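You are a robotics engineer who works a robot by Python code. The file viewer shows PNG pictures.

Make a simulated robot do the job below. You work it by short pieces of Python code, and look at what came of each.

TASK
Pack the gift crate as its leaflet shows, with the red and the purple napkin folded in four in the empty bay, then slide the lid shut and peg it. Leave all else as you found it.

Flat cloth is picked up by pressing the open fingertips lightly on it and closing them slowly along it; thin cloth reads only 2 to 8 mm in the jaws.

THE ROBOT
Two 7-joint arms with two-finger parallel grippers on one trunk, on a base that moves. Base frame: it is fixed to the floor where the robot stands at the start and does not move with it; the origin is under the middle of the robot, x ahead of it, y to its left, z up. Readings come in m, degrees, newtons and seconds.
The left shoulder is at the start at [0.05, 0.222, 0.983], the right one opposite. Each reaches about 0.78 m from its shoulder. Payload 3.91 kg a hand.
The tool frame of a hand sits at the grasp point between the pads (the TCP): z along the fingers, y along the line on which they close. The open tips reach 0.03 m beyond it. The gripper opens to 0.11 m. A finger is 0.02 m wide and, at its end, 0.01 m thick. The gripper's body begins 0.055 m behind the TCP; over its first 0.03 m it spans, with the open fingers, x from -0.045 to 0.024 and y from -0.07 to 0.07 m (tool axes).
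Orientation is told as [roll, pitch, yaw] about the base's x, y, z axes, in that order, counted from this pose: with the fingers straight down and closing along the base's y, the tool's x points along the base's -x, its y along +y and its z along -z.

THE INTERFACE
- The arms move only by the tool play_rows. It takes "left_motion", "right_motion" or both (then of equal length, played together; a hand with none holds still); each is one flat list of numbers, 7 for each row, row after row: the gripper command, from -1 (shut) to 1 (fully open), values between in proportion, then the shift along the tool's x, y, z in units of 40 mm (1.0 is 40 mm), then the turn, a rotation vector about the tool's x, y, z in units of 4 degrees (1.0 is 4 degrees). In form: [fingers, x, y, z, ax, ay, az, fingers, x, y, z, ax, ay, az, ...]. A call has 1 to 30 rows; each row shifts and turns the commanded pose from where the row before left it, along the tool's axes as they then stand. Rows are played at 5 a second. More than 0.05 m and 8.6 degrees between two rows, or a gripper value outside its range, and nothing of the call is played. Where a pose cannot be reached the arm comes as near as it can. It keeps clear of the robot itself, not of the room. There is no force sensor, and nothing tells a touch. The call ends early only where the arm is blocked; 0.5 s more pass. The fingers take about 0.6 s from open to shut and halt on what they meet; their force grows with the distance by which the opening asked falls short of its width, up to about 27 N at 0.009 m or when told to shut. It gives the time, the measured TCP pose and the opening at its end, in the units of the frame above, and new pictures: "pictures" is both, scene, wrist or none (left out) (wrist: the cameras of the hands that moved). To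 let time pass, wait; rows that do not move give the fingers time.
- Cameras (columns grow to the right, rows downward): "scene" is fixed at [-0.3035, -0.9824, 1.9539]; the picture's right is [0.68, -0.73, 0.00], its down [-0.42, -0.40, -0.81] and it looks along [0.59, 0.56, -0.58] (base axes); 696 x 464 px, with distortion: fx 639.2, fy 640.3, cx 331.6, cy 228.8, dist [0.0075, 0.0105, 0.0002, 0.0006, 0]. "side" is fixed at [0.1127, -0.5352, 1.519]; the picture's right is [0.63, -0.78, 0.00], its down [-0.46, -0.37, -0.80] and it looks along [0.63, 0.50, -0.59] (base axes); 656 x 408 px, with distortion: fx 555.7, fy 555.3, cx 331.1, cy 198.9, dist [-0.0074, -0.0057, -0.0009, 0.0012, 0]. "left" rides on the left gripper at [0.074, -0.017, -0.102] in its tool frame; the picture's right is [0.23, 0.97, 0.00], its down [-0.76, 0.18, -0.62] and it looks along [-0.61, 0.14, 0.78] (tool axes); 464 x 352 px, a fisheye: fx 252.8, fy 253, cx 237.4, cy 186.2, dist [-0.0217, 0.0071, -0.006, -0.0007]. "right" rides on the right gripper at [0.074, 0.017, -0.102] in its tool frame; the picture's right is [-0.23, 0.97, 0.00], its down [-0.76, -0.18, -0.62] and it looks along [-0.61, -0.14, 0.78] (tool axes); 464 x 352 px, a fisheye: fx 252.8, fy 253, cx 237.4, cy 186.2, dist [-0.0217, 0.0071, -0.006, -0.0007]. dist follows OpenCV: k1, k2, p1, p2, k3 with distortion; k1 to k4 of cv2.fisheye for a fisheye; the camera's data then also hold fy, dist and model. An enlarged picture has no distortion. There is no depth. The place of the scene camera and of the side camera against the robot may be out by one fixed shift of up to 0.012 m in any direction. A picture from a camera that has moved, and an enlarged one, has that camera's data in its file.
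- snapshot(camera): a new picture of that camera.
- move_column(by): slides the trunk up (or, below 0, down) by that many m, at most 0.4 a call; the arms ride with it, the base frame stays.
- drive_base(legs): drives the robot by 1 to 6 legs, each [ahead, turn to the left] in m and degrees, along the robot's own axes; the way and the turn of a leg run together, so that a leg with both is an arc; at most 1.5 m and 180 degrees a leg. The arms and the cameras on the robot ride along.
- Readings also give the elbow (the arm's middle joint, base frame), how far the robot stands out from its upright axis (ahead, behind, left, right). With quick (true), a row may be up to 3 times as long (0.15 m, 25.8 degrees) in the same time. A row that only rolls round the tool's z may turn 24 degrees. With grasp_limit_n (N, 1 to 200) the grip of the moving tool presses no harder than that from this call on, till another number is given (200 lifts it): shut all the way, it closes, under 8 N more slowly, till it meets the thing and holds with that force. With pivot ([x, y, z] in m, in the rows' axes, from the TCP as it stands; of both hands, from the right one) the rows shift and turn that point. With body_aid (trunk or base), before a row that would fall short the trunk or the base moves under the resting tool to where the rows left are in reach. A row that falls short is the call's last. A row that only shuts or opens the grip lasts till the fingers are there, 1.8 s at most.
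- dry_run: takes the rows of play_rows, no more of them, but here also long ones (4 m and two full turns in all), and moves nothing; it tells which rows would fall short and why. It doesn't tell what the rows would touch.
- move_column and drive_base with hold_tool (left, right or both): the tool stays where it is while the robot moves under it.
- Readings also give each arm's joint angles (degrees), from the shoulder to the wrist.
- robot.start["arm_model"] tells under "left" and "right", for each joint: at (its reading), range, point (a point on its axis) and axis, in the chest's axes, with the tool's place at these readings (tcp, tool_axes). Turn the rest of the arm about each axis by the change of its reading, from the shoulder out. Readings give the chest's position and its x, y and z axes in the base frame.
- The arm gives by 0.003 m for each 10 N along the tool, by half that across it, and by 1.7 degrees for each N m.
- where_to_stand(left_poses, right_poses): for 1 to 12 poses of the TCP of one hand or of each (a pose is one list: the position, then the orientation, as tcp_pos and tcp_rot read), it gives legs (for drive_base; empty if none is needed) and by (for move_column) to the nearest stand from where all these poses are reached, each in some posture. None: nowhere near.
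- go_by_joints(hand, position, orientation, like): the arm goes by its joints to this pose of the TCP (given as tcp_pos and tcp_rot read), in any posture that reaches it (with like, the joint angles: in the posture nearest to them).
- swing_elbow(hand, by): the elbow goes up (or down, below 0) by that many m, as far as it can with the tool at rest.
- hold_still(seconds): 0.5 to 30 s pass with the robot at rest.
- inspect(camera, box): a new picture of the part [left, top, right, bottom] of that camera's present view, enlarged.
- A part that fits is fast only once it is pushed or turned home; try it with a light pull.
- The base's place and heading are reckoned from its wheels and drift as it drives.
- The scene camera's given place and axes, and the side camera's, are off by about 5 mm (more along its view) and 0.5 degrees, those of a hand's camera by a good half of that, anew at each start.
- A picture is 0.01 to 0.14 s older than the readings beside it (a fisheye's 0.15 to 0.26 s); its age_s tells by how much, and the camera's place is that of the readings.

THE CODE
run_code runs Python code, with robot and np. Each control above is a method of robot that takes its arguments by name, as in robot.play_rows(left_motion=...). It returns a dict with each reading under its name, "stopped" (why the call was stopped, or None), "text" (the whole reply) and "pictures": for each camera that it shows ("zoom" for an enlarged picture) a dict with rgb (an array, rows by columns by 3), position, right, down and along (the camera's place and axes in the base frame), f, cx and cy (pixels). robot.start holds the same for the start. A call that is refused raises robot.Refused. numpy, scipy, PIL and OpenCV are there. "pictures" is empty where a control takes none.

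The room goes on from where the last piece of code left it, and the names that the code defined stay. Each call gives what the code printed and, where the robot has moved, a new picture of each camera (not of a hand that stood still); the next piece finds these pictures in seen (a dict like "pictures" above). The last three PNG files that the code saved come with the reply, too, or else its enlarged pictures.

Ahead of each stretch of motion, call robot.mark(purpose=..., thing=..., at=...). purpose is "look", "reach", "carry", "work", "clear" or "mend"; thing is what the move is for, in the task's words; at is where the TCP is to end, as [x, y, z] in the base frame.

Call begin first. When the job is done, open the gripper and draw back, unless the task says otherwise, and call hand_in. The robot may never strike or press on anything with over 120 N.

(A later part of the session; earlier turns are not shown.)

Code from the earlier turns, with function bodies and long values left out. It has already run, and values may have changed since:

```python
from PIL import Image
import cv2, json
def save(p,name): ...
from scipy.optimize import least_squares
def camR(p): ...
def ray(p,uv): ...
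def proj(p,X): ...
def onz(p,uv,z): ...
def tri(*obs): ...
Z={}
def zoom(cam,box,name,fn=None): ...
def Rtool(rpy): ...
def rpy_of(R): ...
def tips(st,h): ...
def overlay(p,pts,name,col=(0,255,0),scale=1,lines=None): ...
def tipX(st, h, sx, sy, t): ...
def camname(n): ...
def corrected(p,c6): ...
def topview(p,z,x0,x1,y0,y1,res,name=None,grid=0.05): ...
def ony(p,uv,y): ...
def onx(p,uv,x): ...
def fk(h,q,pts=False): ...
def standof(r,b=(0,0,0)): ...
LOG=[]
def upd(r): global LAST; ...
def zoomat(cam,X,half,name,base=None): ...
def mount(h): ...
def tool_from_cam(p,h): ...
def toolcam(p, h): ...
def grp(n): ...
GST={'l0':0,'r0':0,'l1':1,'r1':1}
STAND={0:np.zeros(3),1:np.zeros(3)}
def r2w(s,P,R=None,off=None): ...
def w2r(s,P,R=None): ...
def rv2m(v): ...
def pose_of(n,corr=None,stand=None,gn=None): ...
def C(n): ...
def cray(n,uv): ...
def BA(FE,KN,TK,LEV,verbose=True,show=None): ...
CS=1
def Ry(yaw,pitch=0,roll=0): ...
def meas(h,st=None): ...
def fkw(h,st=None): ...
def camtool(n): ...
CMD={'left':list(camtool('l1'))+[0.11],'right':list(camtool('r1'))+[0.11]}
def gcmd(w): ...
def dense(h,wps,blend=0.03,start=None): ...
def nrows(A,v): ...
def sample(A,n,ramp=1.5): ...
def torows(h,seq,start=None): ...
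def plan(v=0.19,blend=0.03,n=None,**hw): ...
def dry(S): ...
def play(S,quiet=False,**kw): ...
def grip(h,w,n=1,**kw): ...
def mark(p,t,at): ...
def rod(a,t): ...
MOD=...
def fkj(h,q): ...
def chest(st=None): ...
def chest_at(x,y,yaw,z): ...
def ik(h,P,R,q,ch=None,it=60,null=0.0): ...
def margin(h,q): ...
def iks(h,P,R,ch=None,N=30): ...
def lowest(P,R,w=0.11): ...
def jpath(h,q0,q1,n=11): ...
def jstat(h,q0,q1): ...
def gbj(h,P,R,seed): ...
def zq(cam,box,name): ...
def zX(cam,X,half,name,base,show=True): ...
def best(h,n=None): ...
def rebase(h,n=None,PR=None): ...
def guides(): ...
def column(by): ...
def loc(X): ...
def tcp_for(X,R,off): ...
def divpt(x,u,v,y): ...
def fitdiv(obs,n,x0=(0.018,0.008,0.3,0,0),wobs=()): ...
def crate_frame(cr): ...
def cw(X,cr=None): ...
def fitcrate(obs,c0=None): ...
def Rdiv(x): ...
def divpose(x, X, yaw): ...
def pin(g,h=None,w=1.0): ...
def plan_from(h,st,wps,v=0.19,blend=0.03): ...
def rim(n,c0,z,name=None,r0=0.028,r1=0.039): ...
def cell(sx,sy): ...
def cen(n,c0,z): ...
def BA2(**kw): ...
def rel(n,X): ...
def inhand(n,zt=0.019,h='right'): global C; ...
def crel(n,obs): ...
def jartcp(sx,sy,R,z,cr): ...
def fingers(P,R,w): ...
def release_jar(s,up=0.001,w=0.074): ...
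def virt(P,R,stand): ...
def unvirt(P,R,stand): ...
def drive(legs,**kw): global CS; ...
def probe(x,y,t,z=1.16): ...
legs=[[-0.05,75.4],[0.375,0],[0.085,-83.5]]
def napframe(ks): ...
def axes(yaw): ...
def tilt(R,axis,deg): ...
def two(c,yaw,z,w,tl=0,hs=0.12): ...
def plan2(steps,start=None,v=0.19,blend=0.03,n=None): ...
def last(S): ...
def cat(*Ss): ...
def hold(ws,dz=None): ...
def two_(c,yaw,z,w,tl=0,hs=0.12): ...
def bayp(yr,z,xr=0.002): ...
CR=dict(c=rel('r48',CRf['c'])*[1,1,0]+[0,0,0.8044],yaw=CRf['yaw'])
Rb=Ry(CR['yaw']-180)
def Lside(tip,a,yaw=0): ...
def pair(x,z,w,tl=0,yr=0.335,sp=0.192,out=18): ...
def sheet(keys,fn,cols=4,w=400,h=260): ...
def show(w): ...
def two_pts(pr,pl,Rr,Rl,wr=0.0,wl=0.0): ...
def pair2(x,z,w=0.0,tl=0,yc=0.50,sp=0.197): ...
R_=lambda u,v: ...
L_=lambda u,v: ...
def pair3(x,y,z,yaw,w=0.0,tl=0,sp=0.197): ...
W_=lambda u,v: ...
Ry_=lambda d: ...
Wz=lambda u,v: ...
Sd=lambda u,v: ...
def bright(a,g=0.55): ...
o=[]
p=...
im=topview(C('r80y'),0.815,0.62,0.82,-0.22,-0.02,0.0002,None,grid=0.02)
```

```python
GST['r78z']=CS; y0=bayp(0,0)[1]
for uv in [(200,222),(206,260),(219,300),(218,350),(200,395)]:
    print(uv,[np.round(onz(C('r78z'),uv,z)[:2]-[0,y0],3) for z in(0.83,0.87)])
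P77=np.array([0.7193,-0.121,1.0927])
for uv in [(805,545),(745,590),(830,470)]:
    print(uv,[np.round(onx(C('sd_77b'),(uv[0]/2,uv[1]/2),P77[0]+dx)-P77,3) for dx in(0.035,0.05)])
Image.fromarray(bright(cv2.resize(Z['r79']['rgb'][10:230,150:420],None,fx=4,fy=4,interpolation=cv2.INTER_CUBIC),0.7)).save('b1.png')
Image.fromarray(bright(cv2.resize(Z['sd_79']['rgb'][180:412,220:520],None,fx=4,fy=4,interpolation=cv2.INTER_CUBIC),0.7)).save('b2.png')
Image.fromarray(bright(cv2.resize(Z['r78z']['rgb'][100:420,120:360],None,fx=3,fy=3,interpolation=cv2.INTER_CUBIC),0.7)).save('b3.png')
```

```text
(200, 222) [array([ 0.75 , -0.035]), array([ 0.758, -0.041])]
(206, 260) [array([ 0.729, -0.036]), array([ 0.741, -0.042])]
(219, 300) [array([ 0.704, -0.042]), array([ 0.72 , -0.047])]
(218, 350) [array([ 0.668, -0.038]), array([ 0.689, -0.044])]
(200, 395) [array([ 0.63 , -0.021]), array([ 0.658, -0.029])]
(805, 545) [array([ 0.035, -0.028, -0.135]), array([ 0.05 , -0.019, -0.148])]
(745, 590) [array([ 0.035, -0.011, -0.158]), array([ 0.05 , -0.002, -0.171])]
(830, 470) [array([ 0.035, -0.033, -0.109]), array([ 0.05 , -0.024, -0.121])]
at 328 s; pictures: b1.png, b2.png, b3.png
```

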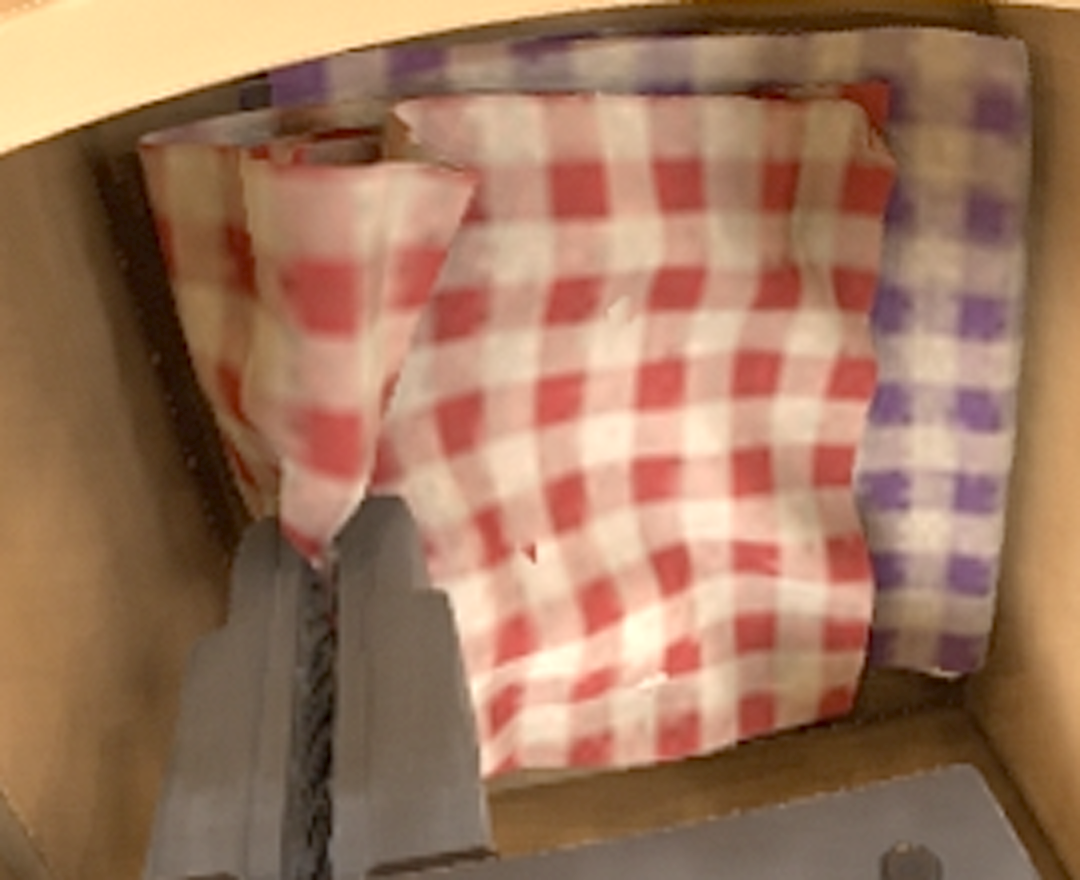

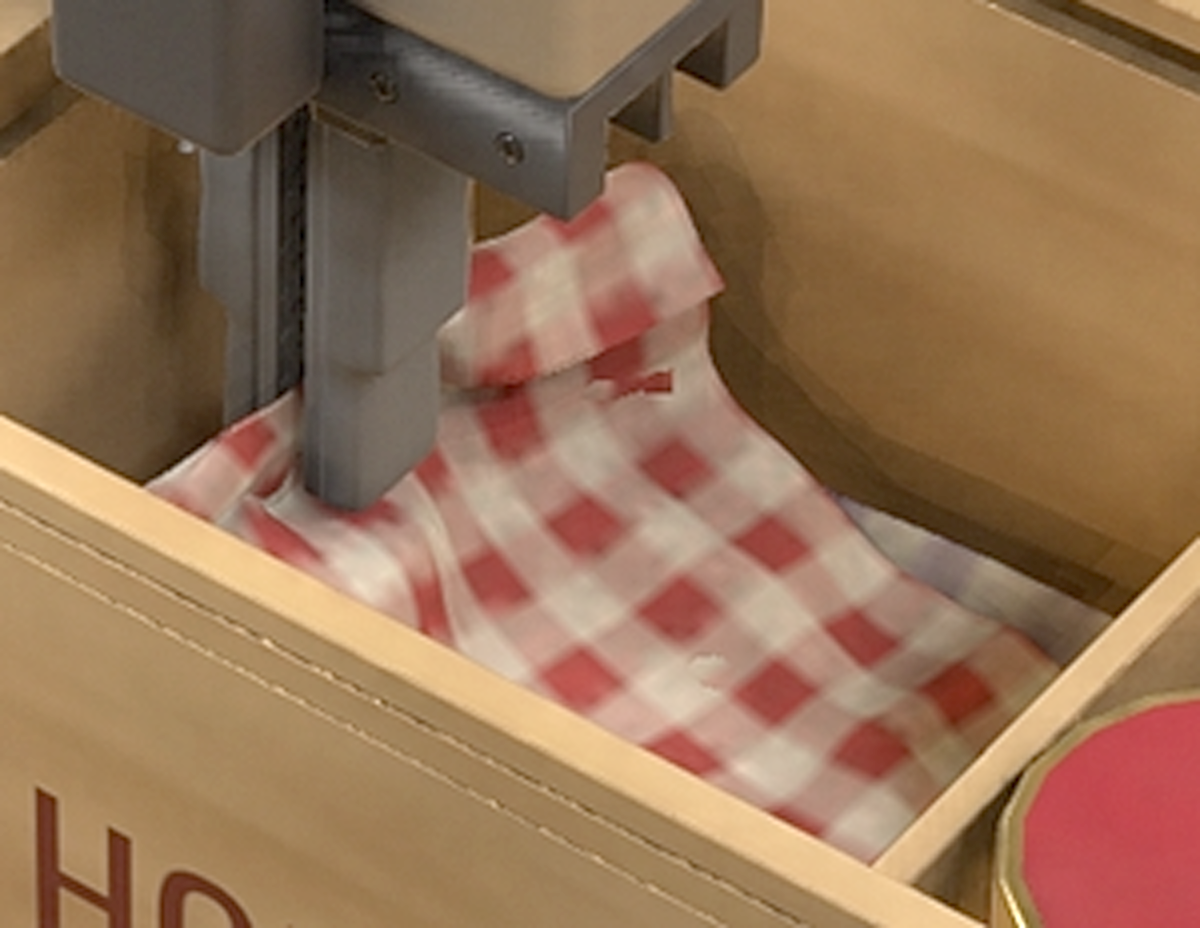

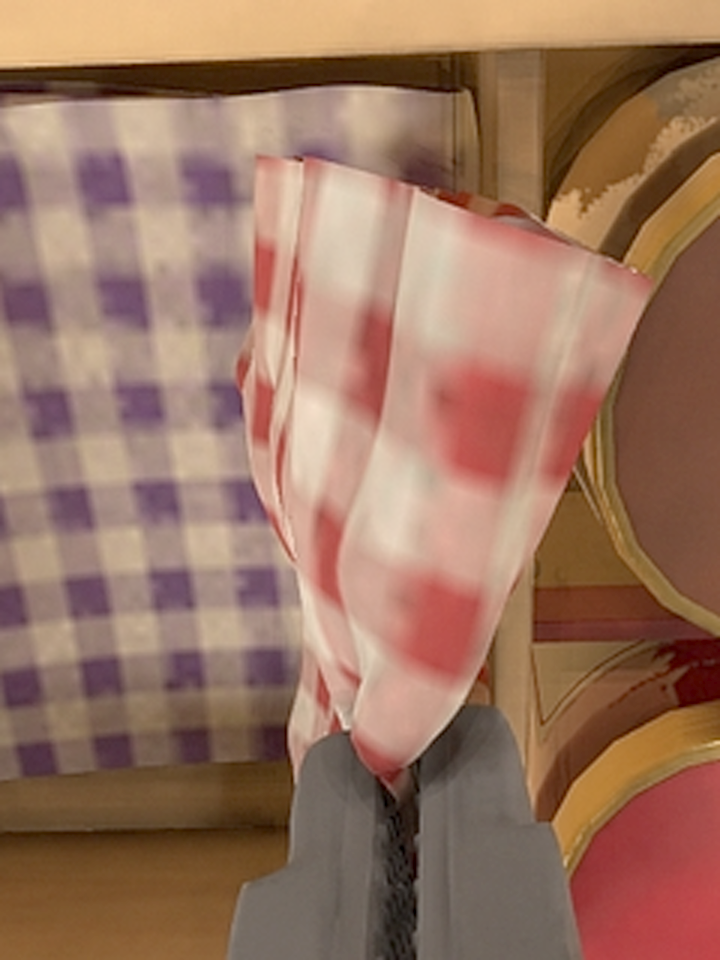

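```python
save(Z['r34a'],'b1.png')
p=zoom('side',[410,160,630,300],'sd_lid'); Image.fromarray(p['rgb']).resize((1312,824),Image.LANCZOS).save('b2.png')
p=zoom('side',[455,235,565,345],'sd_end'); Image.fromarray(p['rgb']).resize((1312,824),Image.LANCZOS).save('b3.png')
print(STAND,CS)
```

```text
{0: array([0., 0., 0.]), 1: array([0.0021, 0.0013, 0.0024]), 2: array([0.0026, 0.0058, 0.0248]), 3: array([0.0017, 0.0012, 0.0029]), 4: array([-0.0132,  0.0068,  0.0049])} 4
at 328 s; pictures: b2.png, sd_end.png, b3.png
```

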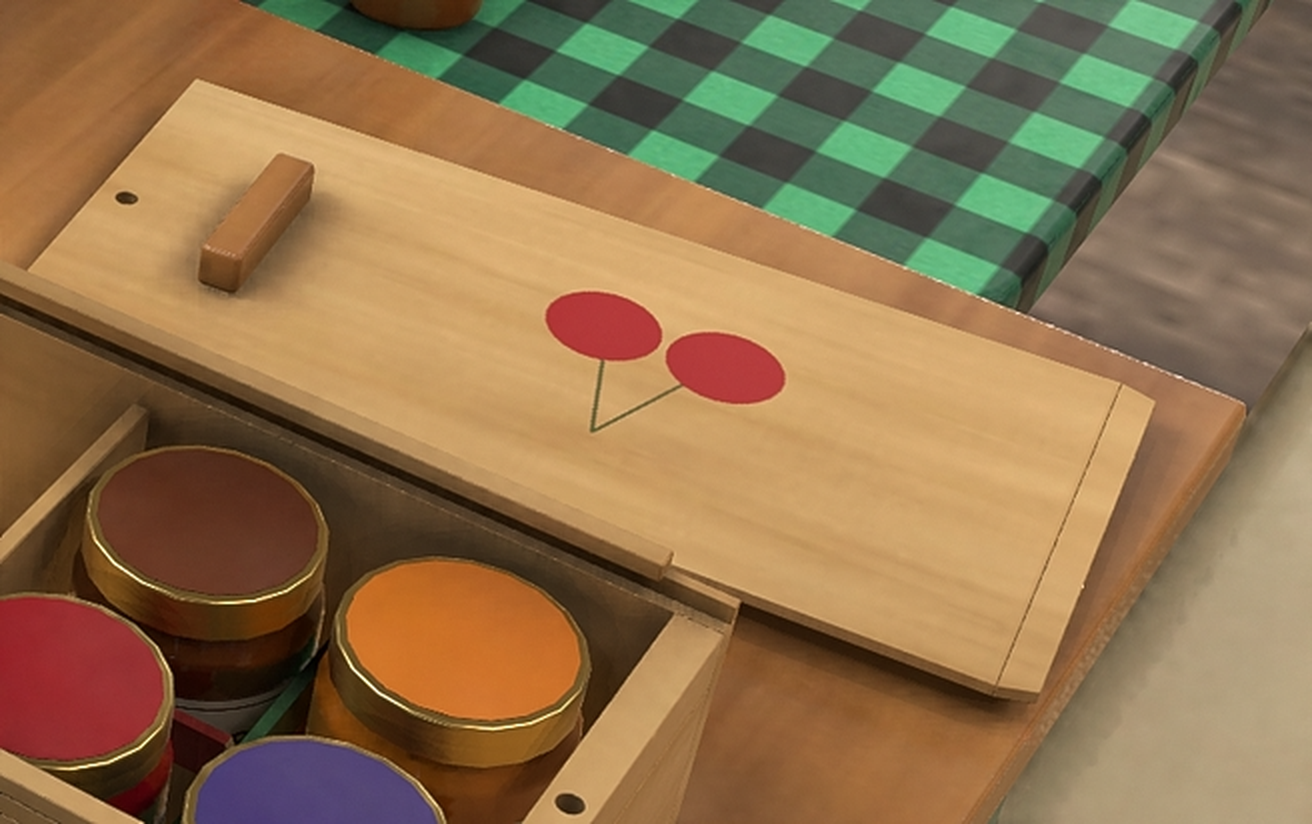

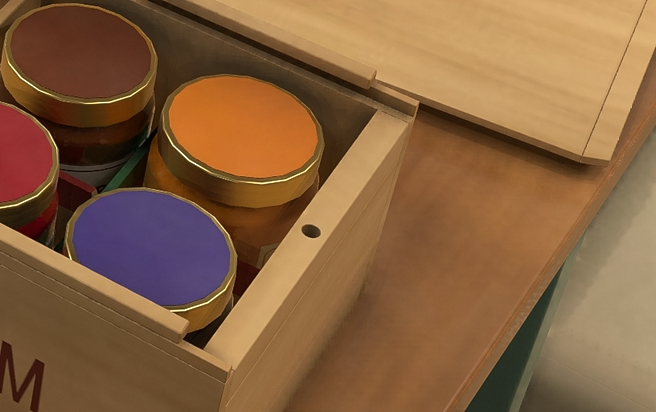

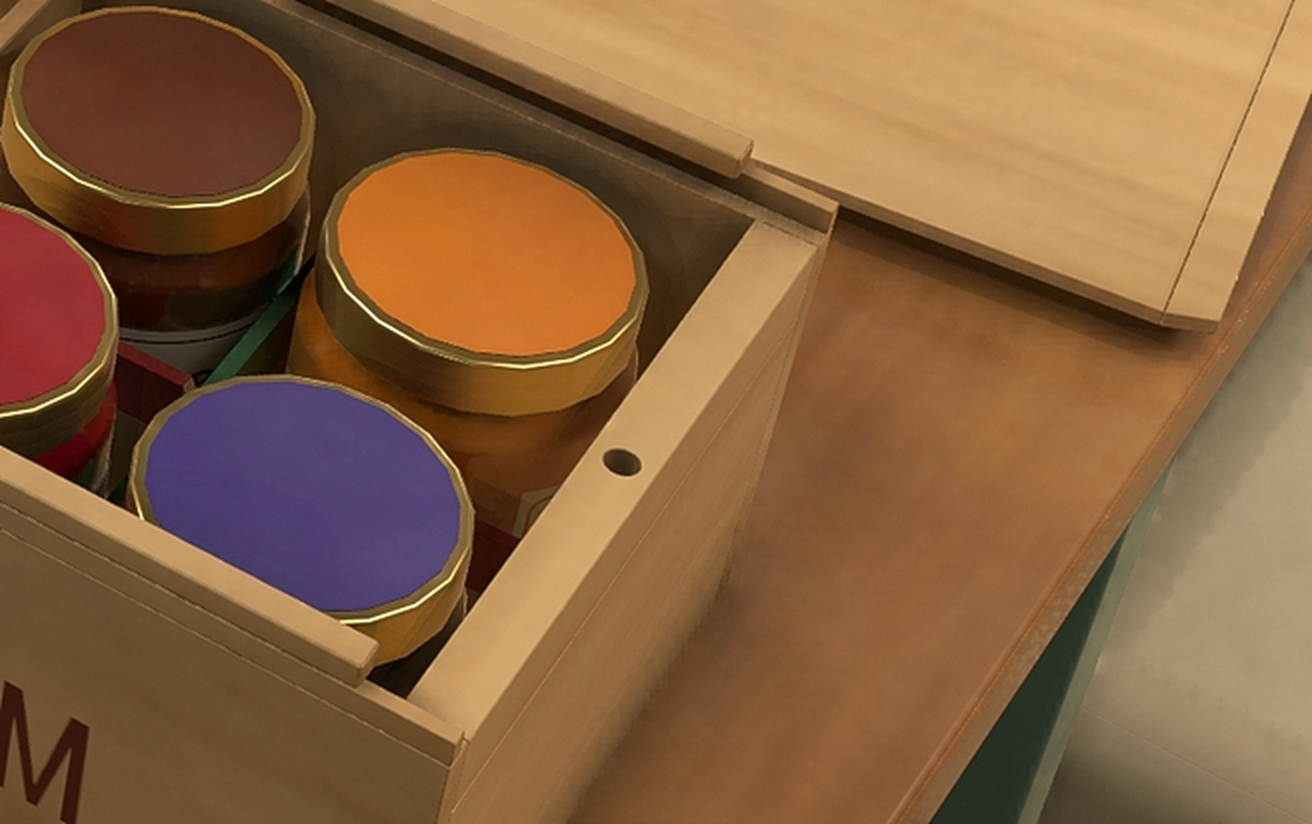

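```python
def cf(X,cr=None):
    cr=cr or CR; ux,uy=axes(cr['yaw']); d=np.array(X)-cr['c']; return np.array([d@ux,d@uy,X[2]])
E=C('sd_end'); h_=lambda u,v:(u/2-0.25,v/2-0.25)
H0=onz(E,h_(622,462),0.9089); print('hole',cf(H0)); off=cf(H0)-[0,-0.0877,0.9089]
for nm,uv,z in [('endwall far outer',(815,246),.9089),('endwall far inner',(755,222),.9089),('endwall near inner',(410,700),.9089),('endwall near outer',(470,735),.9089),
   ('far cheek top outer',(838,204),.915),('far cheek top inner',(833,212),.915),('far lip top outer',(752,140),.92),('far lip top inner',(740,158),.92),('near lip top inner',(378,641),.92),('near lip top outer',(362,661),.92),('near cheek top inner',(464,737),.915),('near cheek top outer',(455,746),.915)]:
    print(nm,np.round(cf(onz(E,h_(*uv),z))-off,4))
# heights on the near outer face and on the far inner face
xn=CR['c'][0]-0.0915+off[0]; xf=CR['c'][0]+0.0835+off[0]
for nm,uv,x in [('near lip top',(362,661),xn),('near lip bottom',(360,683),xn),('near cheek top',(455,746),xn),('near cheek bottom',(451,767),xn),('far lip top',(740,158),xf),('far lip bottom',(737,179),xf),('far groove floor',(757,217),xf)]:
    print(nm,np.round(cf(onx(E,h_(*uv),x))-off,4))
Ld=C('sd_lid'); LP={}
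for nm,uv,z in [('FL',(196,79),.8136),('hole',(126,198),.8136),('FRsh',(1122,383),.8136),('NRsh',(997,684),.8136),('FRn',(1154,401),.8121),('NRn',(1035,692),.8121),('h1',(279,153),.8296),('h2',(314,163),.8296),('h3',(199,249),.8296),('h4',(240,260),.8296),('hb3',(198,280),.8136),('hb4',(236,293),.8136)]:
    LP[nm]=onz(Ld,h_(*uv),z); print(nm,np.round(LP[nm],4))
save(Z['r34a'],'b1.png')
```

```text
hole [ 0.0001 -0.0848  0.9089]
endwall far outer [ 0.0836 -0.0937  0.9089]
endwall far inner [ 0.0828 -0.0808  0.9089]
endwall near inner [-0.0817 -0.0819  0.9089]
endwall near outer [-0.0824 -0.0945  0.9089]
far cheek top outer [ 0.092 -0.094  0.915]
far cheek top inner [ 0.089  -0.0941  0.915 ]
far lip top outer [ 0.094 -0.073  0.92 ]
far lip top inner [ 0.087  -0.0733  0.92  ]
near lip top inner [-0.0822 -0.0737  0.92  ]
near lip top outer [-0.0884 -0.0736  0.92  ]
near cheek top inner [-0.0888 -0.0953  0.915 ]
near cheek top outer [-0.0918 -0.0949  0.915 ]
near lip top [-0.0919 -0.0747  0.924 ]
near lip bottom [-0.0919 -0.0753  0.9182]
near cheek top [-0.092  -0.095   0.9153]
near cheek bottom [-0.092  -0.0952  0.9095]
far lip top [ 0.0831 -0.0742  0.9234]
far lip bottom [ 0.0831 -0.0747  0.9176]
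far groove floor [ 0.0831 -0.0808  0.9102]
FL [ 1.0825 -0.0758  0.8136]
hole [ 0.9974 -0.0947  0.8136]
FRsh [ 1.1158 -0.4158  0.8136]
NRsh [ 0.9435 -0.4324  0.8136]
FRn [ 1.1148 -0.4272  0.8121]
NRn [ 0.949  -0.4425  0.8121]
h1 [ 1.0366 -0.1342  0.8296]
h2 [ 1.0389 -0.1473  0.8296]
h3 [ 0.9667 -0.1404  0.8296]
h4 [ 0.97   -0.1549  0.8296]
hb3 [ 0.9702 -0.1402  0.8136]
hb4 [ 0.9719 -0.1545  0.8136]
at 328 s; pictures: b1.png
```

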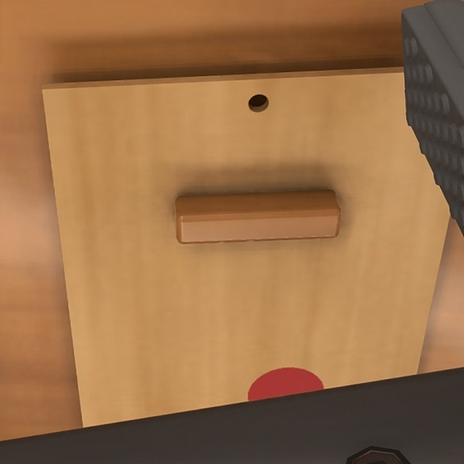

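```python
prev=None
for e in LOG:
    b_=tuple(np.round(e['robot x, y, heading'],2))
    if b_!=prev: print(e['time_s'],e['robot x, y, heading'],e.get('stands out'),e['chest position']); prev=b_
print(chest(),CMD, MOD['right'][5])
HC=np.array([1.003,-0.1442]); yL=5.6
def lidpath(zc=0.985,n=8,end=(0.7215,-0.675)):
    # the lid turns clockwise about its own middle while that moves to the entry line
    o=[]; c0=HC-0.116*axes(yL)[1][:2]; c1=np.array(end)+0.116*axes(CR['yaw'])[1][:2]
    for t in np.linspace(0,1,n+1):
        yw=yL+t*(CR['yaw']-180-yL); c=c0+(c1-c0)*t
        o.append((np.r_[c+0.116*axes(yw)[1][:2],zc],Ry(yw),0.0))
    return o
for e in lidpath(): print(np.round(e[0],3),np.round(rpy_of(e[1])[2]))
```

```text
1.8 [-0.0001, 0.0033, 0.2] [0.507, 0.293, 0.312, 0.508] [-0.0004, 0.0006, 1.083]
4.1 [0.297, 0.0396, 16.2] [0.506, 0.293, 0.312, 0.507] [0.2956, 0.0424, 1.0836]
91.1 [0.3548, 0.0805, 46.1] [0.458, 0.293, 0.536, 0.573] [0.3547, 0.0802, 1.163]
101.2 [0.3534, 0.0801, 13.1] [0.458, 0.293, 0.536, 0.577] [0.3546, 0.0789, 1.1625]
119.3 [0.4082, 0.4716, 5.3] [0.458, 0.293, 0.536, 0.529] [0.4107, 0.4737, 1.1635]
(array([0.3944, 0.4791, 1.1631]), array([[ 0.9958, -0.0916,  0.    ],
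       [ 0.0916,  0.9958,  0.    ],
       [ 0.    ,  0.    ,  1.    ]])) {'left': [array([0.76, 0.7 , 0.97]), array([[ 0.9659, -0.2588,  0.    ],
       [-0.2588, -0.9659, -0.    ],
       [ 0.    ,  0.    , -1.    ]]), np.float64(0.03000000000000025)], 'right': [array([ 0.7243, -0.0921,  1.    ]), array([[ 1.    ,  0.0057,  0.    ],
       [ 0.0057, -1.    ,  0.    ],
       [ 0.    ,  0.    , -1.    ]]), np.float64(0.03999999999999959)]} [[ -66.  170.]
 [ -23.  147.]
 [-147.  147.]
 [   2.  144.]
 [-164.  164.]
 [-115.  115.]
 [-172.  172.]]
[ 1.003 -0.144  0.985] 6.0
[ 1.013 -0.186  0.985] -18.0
[ 1.017 -0.247  0.985] -41.0
[ 1.008 -0.321  0.985] -64.0
[ 0.983 -0.403  0.985] -87.0
[ 0.94  -0.487  0.985] -110.0
[ 0.879 -0.564  0.985] -133.0
[ 0.804 -0.628  0.985] -157.0
[ 0.722 -0.675  0.985] -180.0
at 328 s; pictures: none, as the robot has not moved
```

```python
PEG=np.array([0.602,0.183]); HOLE=cw([0,-0.0877,0.1045])
def seq_for(stand,pyaw=-180):
    vp,vR=chest_at(*stand,1.163)
    tuck=(vp*[1,1,0]+vR@np.array([0.42,-0.25,1.08]),Ry(stand[2]-40),0.04)
    A=[tuck,(np.r_[HC-[0.03,0],0.95],Ry(yL),0.04),(np.r_[HC,0.85],Ry(yL),0.04)]+lidpath()
    A+=[(np.array([0.7215,-0.675,0.952]),Rb,0.0),(np.array([0.72,-0.329,0.952]),Rb,0.0),(np.array([0.72,-0.329,1.01]),Rb,0.03)]
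    B=[(np.array([0.66,0.05,1.0]),Ry(pyaw),0.03),(np.r_[PEG,0.93],Ry(pyaw),0.03),(np.r_[PEG,0.855],Ry(pyaw),0.03),(np.r_[PEG,0.93],Ry(pyaw),0.03),(np.array([0.66,0.05,1.03]),Ry(pyaw),0.0),(np.r_[HOLE[:2],1.0],Ry(pyaw),0.0),(np.r_[HOLE[:2],0.94],Ry(pyaw),0.0)]
    return A,B
def vdry(wps,stand,h='right',pre=[]):
    seq=list(pre)+[virt(P,R,stand)+(w,) for P,R,w in wps]
    r=robot.dry_run(**{h+'_motion':[float(x) for x in torows(h,seq).ravel()]}); print(stand,len(seq),r['text'][:600])
mid=[(np.array([0.78,0.10,1.08]),Ry(-110),0.04)]
for stand in [(0.385,-0.06,10),(0.385,-0.06,16),(0.385,-0.02,14)]:
    A,B=seq_for(stand)
    try: vdry(A,stand,pre=mid)
    except Exception as e_: print(stand,e_)
```

```text
(0.385, -0.06, 10) 16 every row is in reach
(0.385, -0.06, 16) 16 every row is in reach
(0.385, -0.02, 14) 16 every row is in reach
at 328 s; pictures: scene, side
```

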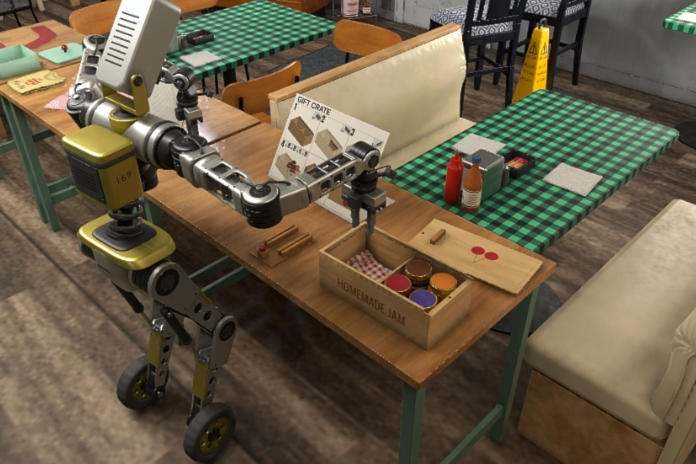

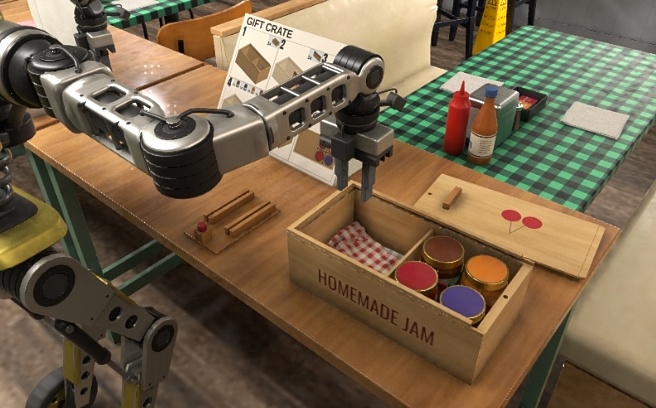

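```python
cp,cR=chest()
LPK=(cp*[1,1,0]+cR@np.array([0.33,0.46,1.08]),cR@Ry(110),0.03)
def vdry2(wps,stand,pre=[]):
    seq=list(pre)+[virt(P,R,stand)+(w,) for P,R,w in wps]
    r=robot.dry_run(right_motion=[float(x) for x in torows('right',seq).ravel()],left_motion=[float(x) for x in torows('left',[LPK]*len(seq)).ravel()]); print(stand,len(seq),r['text'][:500])
for stand in [(0.385,-0.06,10),(0.385,-0.04,15),(0.365,-0.06,12),(0.385,-0.02,14)]:
    for py in(-180,-90):
        A,B=seq_for(stand,py)
        try: vdry2([A[-1]]+B,stand,pre=[(np.array([0.75,0.05,1.05]),Ry(-180),0.04)])
        except Exception as e_: print(stand,e_)
for stand in [(0.385,-0.04,14),(0.365,-0.04,14)]:
    ch=chest_at(*stand,1.163); A,B=seq_for(stand); sh=ch[0]+ch[1]@np.array([0.05,-0.222,0]); 
    print([round(float(np.linalg.norm(P+[0,0,0.19]-sh)),3) for P,R,w in A+B])
```

```text
(0.385, -0.06, 10) 9 right hand would fall short: row 5, 6 (row 5: joint 2 at its end (1 is at the shoulder); short by 0.074 m and 0.0 degrees; another posture of the arm reaches the last pose; with body_aid the robot looks for a place from which the rows are in reach)
(0.385, -0.06, 10) 9 right hand would fall short: row 4, 5, 6 (row 4: joint 2 at its end (1 is at the shoulder); short by 0.006 m and 0.0 degrees; another posture of the arm reaches the last pose; with body_aid the robot looks for a place from which the rows are in reach)
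(0.385, -0.04, 15) 9 right hand would fall short: row 3, 8 (row 3: joint 4 at its end (1 is at the shoulder); short by 0.312 m and 0.0 degrees; another posture of the arm reaches the last pose; with body_aid the robot looks for a place from which the rows are in reach)
(0.385, -0.04, 15) 9 right hand would fall short: row 3, 8 (row 3: joint 4 at its end (1 is at the shoulder); short by 0.314 m and 73.0 degrees; another posture of the arm reaches the last pose; with body_aid the robot looks for a place from which the rows are in reach)
(0.365, -0.06, 12) 9 every row is in reach
(0.365, -0.06, 12) 9 every row is in reach
(0.385, -0.02, 14) 9 right hand would fall short: row 3, 8 (row 3: joint 4 at its end (1 is at the shoulder); short by 0.299 m and 0.0 degrees; another posture of the arm reaches the last pose; with body_aid the robot looks for a place from which the rows are in reach)
(0.385, -0.02, 14) 9 right hand would fall short: row 3, 8 (row 3: joint 4 at its end (1 is at the shoulder); short by 0.291 m and 68.0 degrees; another posture of the arm reaches the last pose; with body_aid the robot looks for a place from which the rows are in reach)
[0.386, 0.496, 0.539, 0.525, 0.529, 0.53, 0.527, 0.522, 0.514, 0.506, 0.498, 0.491, 0.492, 0.249, 0.251, 0.341, 0.444, 0.457, 0.444, 0.345, 0.271, 0.271]
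[0.386, 0.516, 0.559, 0.545, 0.548, 0.55, 0.547, 0.541, 0.532, 0.522, 0.511, 0.501, 0.501, 0.268, 0.269, 0.352, 0.449, 0.462, 0.449, 0.356, 0.288, 0.289]
at 328 s; pictures: scene, side
```

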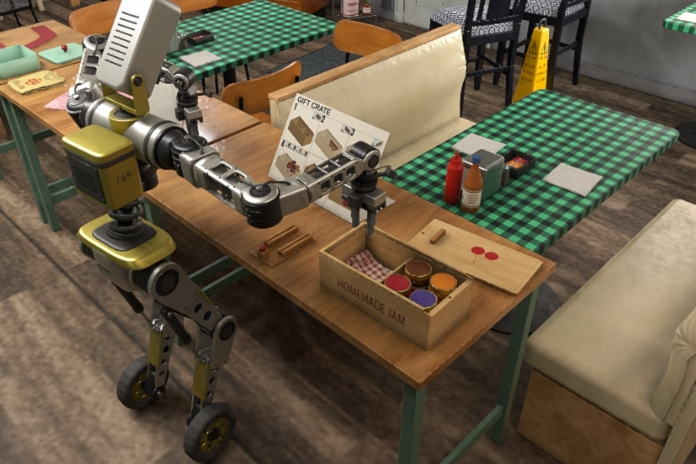

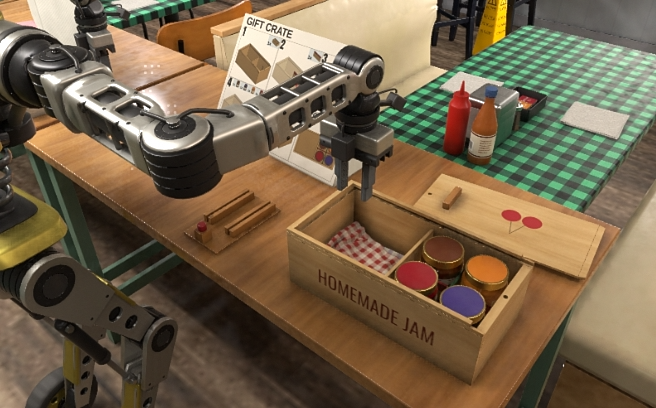

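```python
print('last drive planned',standof({'legs':[[-0.05,75.4],[0.375,0],[0.085,-83.5]],'by':0},(0.3534,0.0801,13.1)),'got (0.408,0.472,5.3) odo, (0.393,0.477) true')
LPK=(cp*[1,1,0]+cR@np.array([0.33,0.46,1.08]),cR@Ry(155),0.03)
def seq_for(stand,pyaw=-180):
    vp,vR=chest_at(*stand,1.163)
    tuck=(vp*[1,1,0]+vR@np.array([0.45,-0.27,1.07]),Ry(stand[2]-30),0.04)
    A=[tuck,(np.r_[HC-[0.03,0],0.95],Ry(yL),0.04),(np.r_[HC,0.85],Ry(yL),0.04)]+lidpath(n=4)
    A+=[(np.array([0.7215,-0.675,0.952]),Rb,0.0),(np.array([0.72,-0.329,0.952]),Rb,0.0),(np.array([0.72,-0.329,1.01]),Rb,0.03)]
    B=[(np.array([0.76,-0.15,1.02]),Ry(pyaw),0.03),(np.array([0.68,0.08,1.0]),Ry(pyaw),0.03),(np.r_[PEG,0.93],Ry(pyaw),0.03),(np.r_[PEG,0.855],Ry(pyaw),0.03),(np.r_[PEG,0.93],Ry(pyaw),0.03),(np.array([0.68,0.08,1.03]),Ry(pyaw),0.0),(np.array([0.76,-0.15,1.02]),Ry(pyaw),0.03),(np.r_[HOLE[:2],1.0],Ry(pyaw),0.0),(np.r_[HOLE[:2],0.94],Ry(pyaw),0.0)]
    return A,B
for stand in [(0.372,-0.015,16),(0.355,-0.015,15),(0.39,-0.035,15),(0.39,0.005,17)]:
    A,B=seq_for(stand)
    vdry2(A,stand,pre=mid); vdry2([A[-1]]+B,stand,pre=[(np.array([0.75,0.05,1.05]),Ry(-180),0.04)])
b0=(cp[0],cp[1],np.degrees(np.arctan2(cR[1,0],cR[0,0])))
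def legs_of(x): return [[-0.12,float(x[0])],[float(x[1]),0],[0.085,float(x[2])]]
def endof(lg,b_):
    x,y,t=b_
    for a,tr in lg:
        t0=np.radians(t);k=np.radians(tr)
        if abs(k)<1e-9: x+=a*np.cos(t0);y+=a*np.sin(t0)
        else: x+=a*(np.sin(t0+k)-np.sin(t0))/k;y-=a*(np.cos(t0+k)-np.cos(t0))/k
        t+=tr
    return np.array([x,y,t])
s=least_squares(lambda x:(endof(legs_of(x),b0)-[0.372,-0.015,16])*[1,1,0.01],[-94,0.5,105]); legs=legs_of(s.x); print(b0,legs,[np.round(endof(legs[:i],b0),3) for i in(1,2,3)])
```

```text
last drive planned (np.float64(0.387), np.float64(0.476), 5.0, 0) got (0.408,0.472,5.3) odo, (0.393,0.477) true
(0.372, -0.015, 16) 12 every row is in reach
(0.372, -0.015, 16) 11 every row is in reach
(0.355, -0.015, 15) 12 every row is in reach
(0.355, -0.015, 15) 11 every row is in reach
(0.39, -0.035, 15) 12 every row is in reach
(0.39, -0.035, 15) 11 every row is in reach
(0.39, 0.005, 17) 12 every row is in reach
(0.39, 0.005, 17) 11 every row is in reach
(np.float64(0.39438609413759784), np.float64(0.47913891844185547), np.float64(5.2577014021993165)) [[-0.12, -95.5070775265158], [0.5218829138878306, 0], [0.085, 106.24937612431648]] [array([  0.316,   0.551, -90.249]), array([  0.314,   0.029, -90.249]), array([ 0.372, -0.015, 16.   ])]
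at 328 s; pictures: scene, side
```

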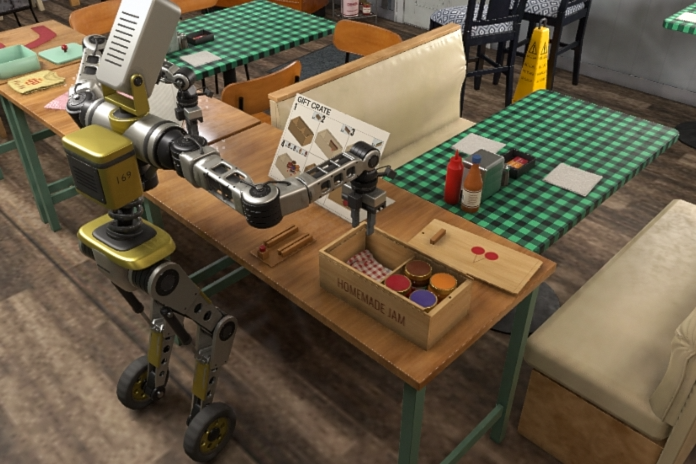

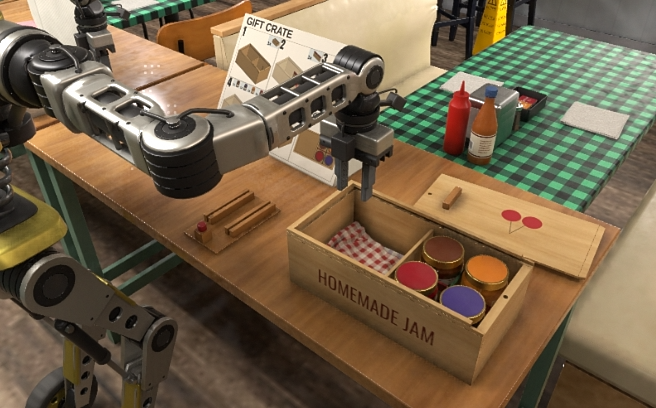

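```python
Rpat=tilt(Ry(CR['yaw']-90),[1,0,0],15)
tp=lambda yr,z,R=Rpat,xr=0.002:(bayp(yr,z,xr)-0.034*R[:,2])
S1=plan(right=[(tp(0.062,0.935),Rpat,0.05),(tp(0.070,0.865),Rpat,0.05)],v=0.16,blend=0.02)
S2={'right':plan_from('right',S1['right'][-1],[(tp(0.070,0.845),Rpat,0.05),(tp(0.066,0.8165),Rpat,0.05)],v=0.06,blend=0.008)}
r=dry(cat(S1,S2))
if 'every row' in r['text']:
    mark('work','red napkin',S2['right'][-1][0])
    r=play(S1,pictures='wrist'); Z['r81']=r['pictures']['right'];GST['r81']=CS
    p=zoom('side',[270,150,430,280],'sd_81')
```

```text
rows 25 | every row is in reach
right at [ 0.7194 -0.0595  0.8973] [  0.3  15.1 -89.9] err mm [-0.7  1.4 -0.5] deg [ 0.1 -0.2 -0.3] w 0.0502 q [92.3, 102.1, -107.1, 85.7, -74.2, 78.3, -104.8] elbow [0.4626, -0.0401, 1.1569] chest z 1.1627 t 332.1
at 332 s; pictures: scene, right, side, sd_81.png
```

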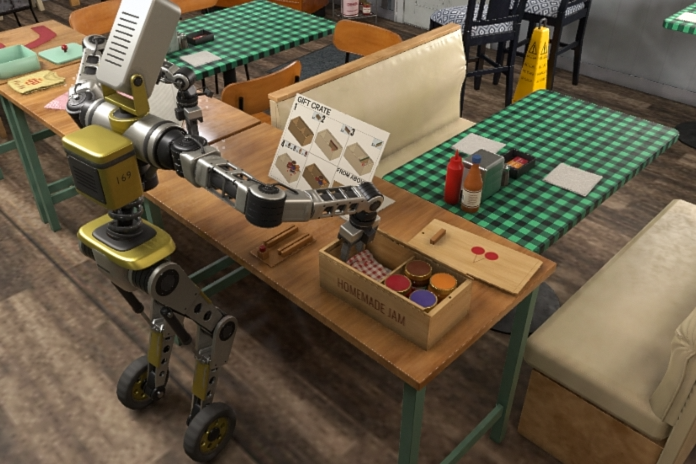

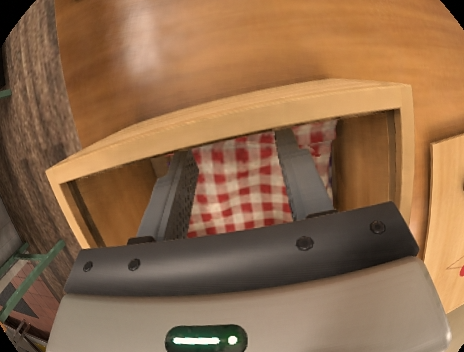

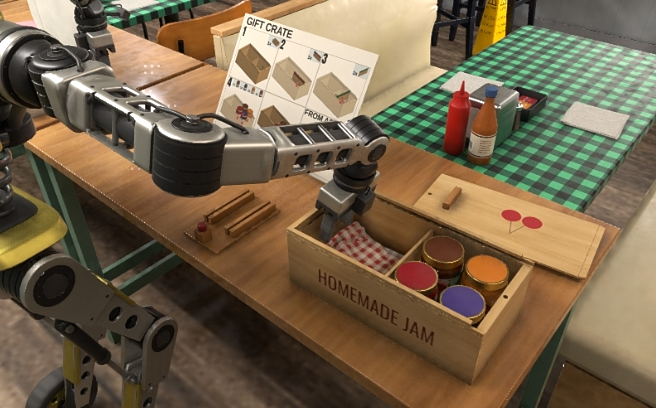

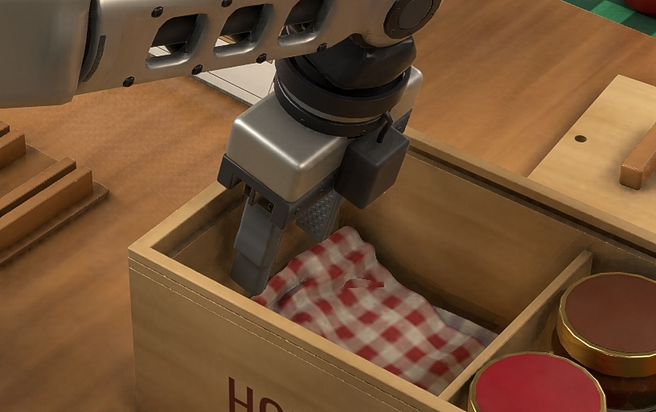

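```python
S2={'right':plan_from('right',CMD['right'],[(tp(0.069,0.845),Rpat,0.05),(tp(0.065,0.8165),Rpat,0.05)],v=0.06,blend=0.008)}
S2['right']+= [S2['right'][-1]]*2
S3={'right':plan_from('right',S2['right'][-1],[(tp(0.062,0.86),Rpat,0.05),(tp(0.04,0.93),Rpat,0.05),(bayp(-0.04,1.01),Ry(-88),0.045)],v=0.15,blend=0.02)}
S=cat(S2,S3); r=dry(S)
if 'every row' in r['text']:
    r=play(S,pictures='wrist'); Z['r82']=r['pictures']['right'];GST['r82']=CS
    p=zoom('side',[315,205,425,285],'sd_82'); Image.fromarray(p['rgb']).resize((1312,824),Image.LANCZOS).save('b2.png')
    p=zoom('right',[110,0,330,190],'r82z'); GST['r82z']=CS; Image.fromarray(bright(p['rgb'],0.7)).resize((928,928),Image.LANCZOS).save('b1.png')
```

```text
rows 17 | every row is in reach
right at [ 0.7214 -0.1631  1.0088] [  0.2   0.  -88.2] err mm [ 0.7 -1.  -1.2] deg [ 0.  -0.2 -0.2] w 0.0454 q [95.7, 99.2, -86.9, 71.8, -93.4, 97.8, -114.1] elbow [0.4802, -0.0413, 1.1587] chest z 1.163 t 336.1
at 336 s; pictures: scene, right, side, b2.png, r82z.png, b1.png
```

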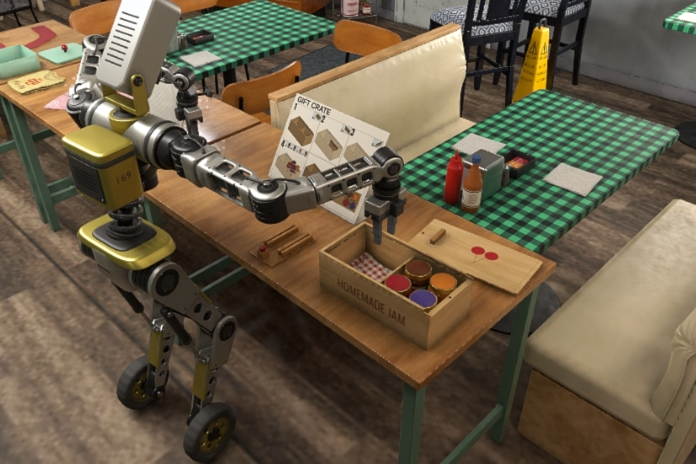

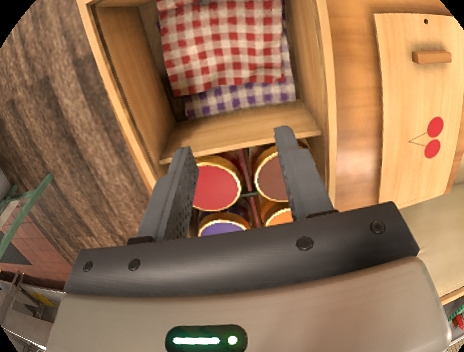

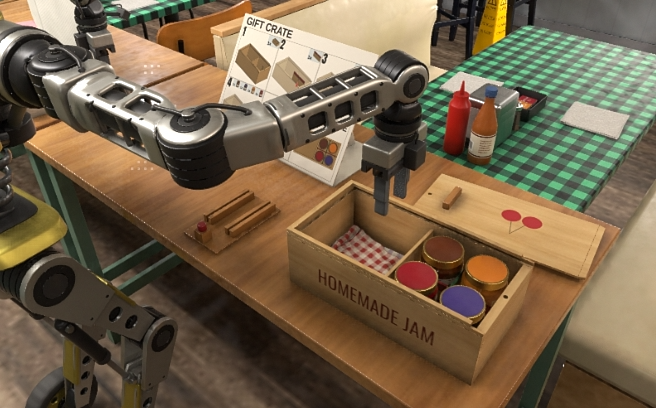

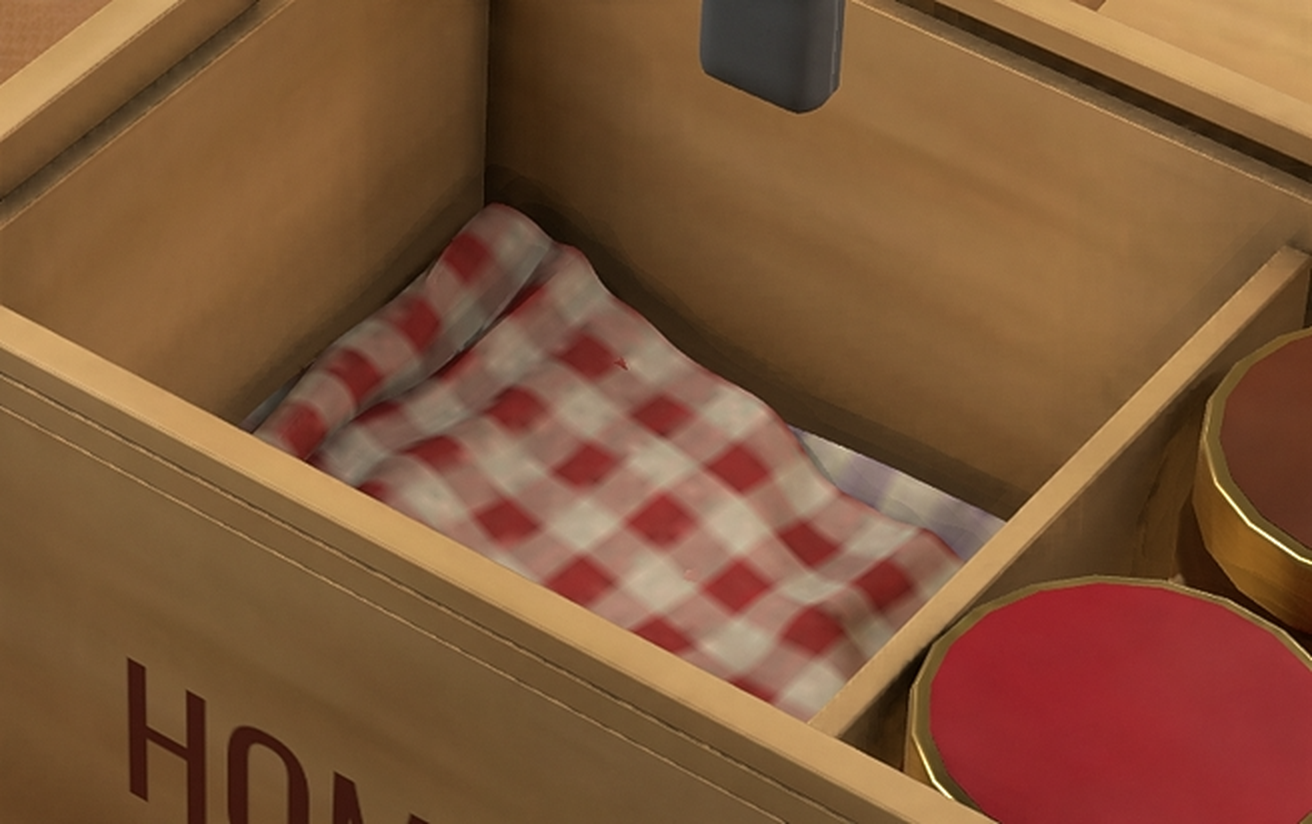

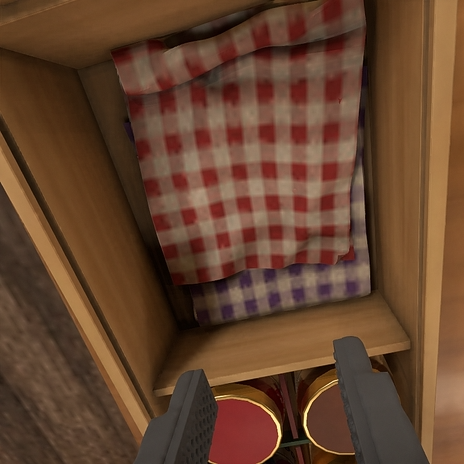

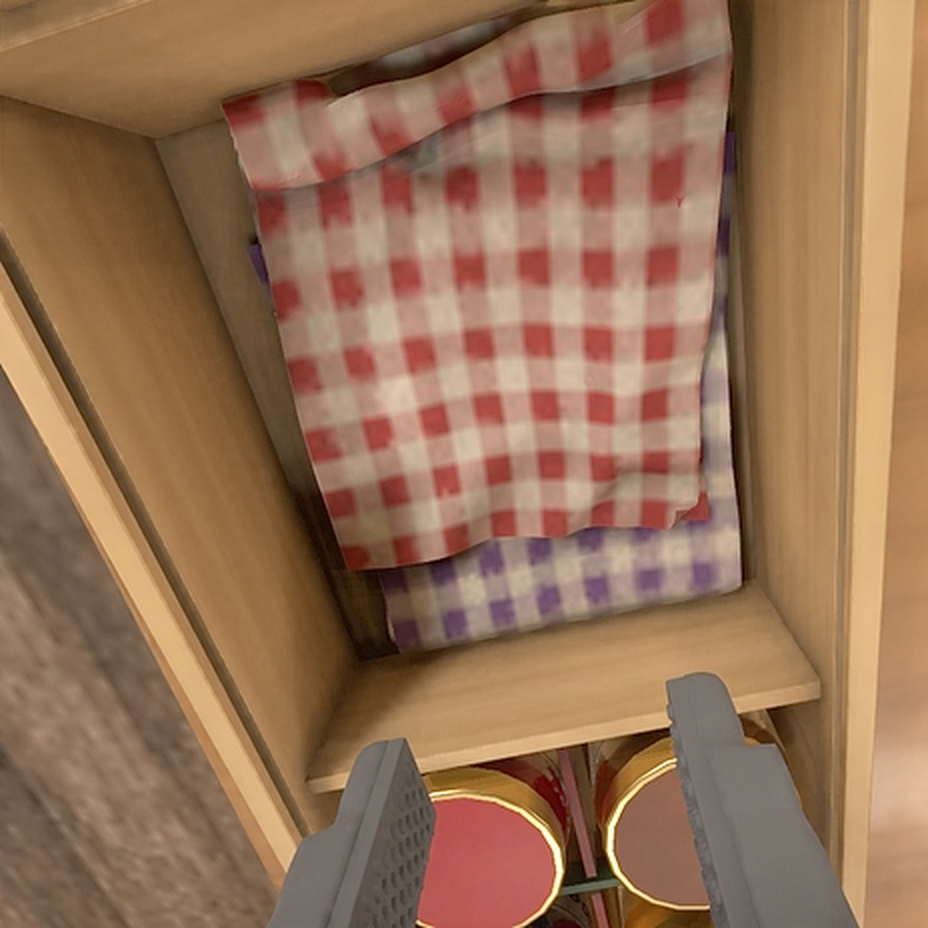

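```python
cp,cR=chest(); hd=np.degrees(np.arctan2(cR[1,0],cR[0,0]))
TR=cp*[1,1,0]+cR@np.array([0.45,-0.27,1.07])
S=plan(right=[(np.array([0.80,0.05,1.07]),Ry(-60),0.04),(TR,Ry(hd-28),0.04)],left=[(LPK[0],LPK[1],0.03)],v=0.22,blend=0.06)
r=dry(S)
if 'every row' in r['text']:
    mark('reach','lid',np.r_[HC,0.85])
    r=play(S,pictures='none')
    legs=[[-0.12,-95.5],[0.522,0],[0.083,106.3]]
    r=drive(legs); print(r['text'])
```

```text
rows 12 | every row is in reach
right at [0.8679 0.2507 1.0708] [  0.3  -0.3 -22.9] err mm [ 0.7 -0.8  0.8] deg [ 0.2 -0.4 -0.2] w 0.0396 q [100.4, 54.8, -85.5, 98.4, -82.2, 101.6, -107.2] elbow [0.6831, 0.0392, 1.1974] chest z 1.1632 t 339.0
left at [0.6811 0.9708 1.0805] [  0.1   0.2 160.8] err mm [0.3 3.4 0.5] deg [-0.2 -0.2  0.5] w 0.0304 q [129.6, 90.9, -108.5, 106.2, -84.3, 110.2, -8.0] elbow [0.4286, 0.9974, 1.1688] chest z 1.1632 t 339.0
left [0.5742 0.5207 1.0806] [0.5742 0.5208 1.0805] [ -0.01   0.01 171.05] [  0.1    0.1  171.68]
right [ 0.8914 -0.1477  1.0706] [ 0.8917 -0.1498  1.0707] [  0.01  -0.01 -11.95] [  0.1   -0.1  -12.22]
stand 5 None [0.3977, -0.0189, 15.8] [0.3979, -0.0185, 1.1637] [0.497, 0.293, 0.575, 0.518] 350.7
time_s: 350.7
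left_tcp_pos: [0.5904, 0.5146, 1.0805]
left_tcp_rot: [0.1, 0.1, 171.4]
left_grip_width: 0.0304
left_joint angles: [129.1, 90.9, -108.2, 106.4, -84.3, 110.2, -7.9]
left_elbow: [0.3167, 0.4995, 1.1707]
right_tcp_pos: [0.9047, -0.1575, 1.0707]
right_tcp_rot: [0.1, -0.1, -12.5]
right_grip_width: 0.0396
right_joint angles: [100.3, 54.8, -85.4, 98.3, -82.3, 101.7, -107.2]
right_elbow: [0.7496, -0.3932, 1.1988]
trunk travel left (down, up): [-0.406, 0.077]
robot x, y, heading: [0.3977, -0.0189, 15.8]
stands out: [0.497, 0.293, 0.575, 0.518]
chest position: [0.3979, -0.0185, 1.1637]
chest axes: [[0.9624, 0.2717, 0.0002], [-0.2717, 0.9624, 0.0], [-0.0001, -0.0001, 1.0]]
at 351 s; pictures: scene, right, left, side
```

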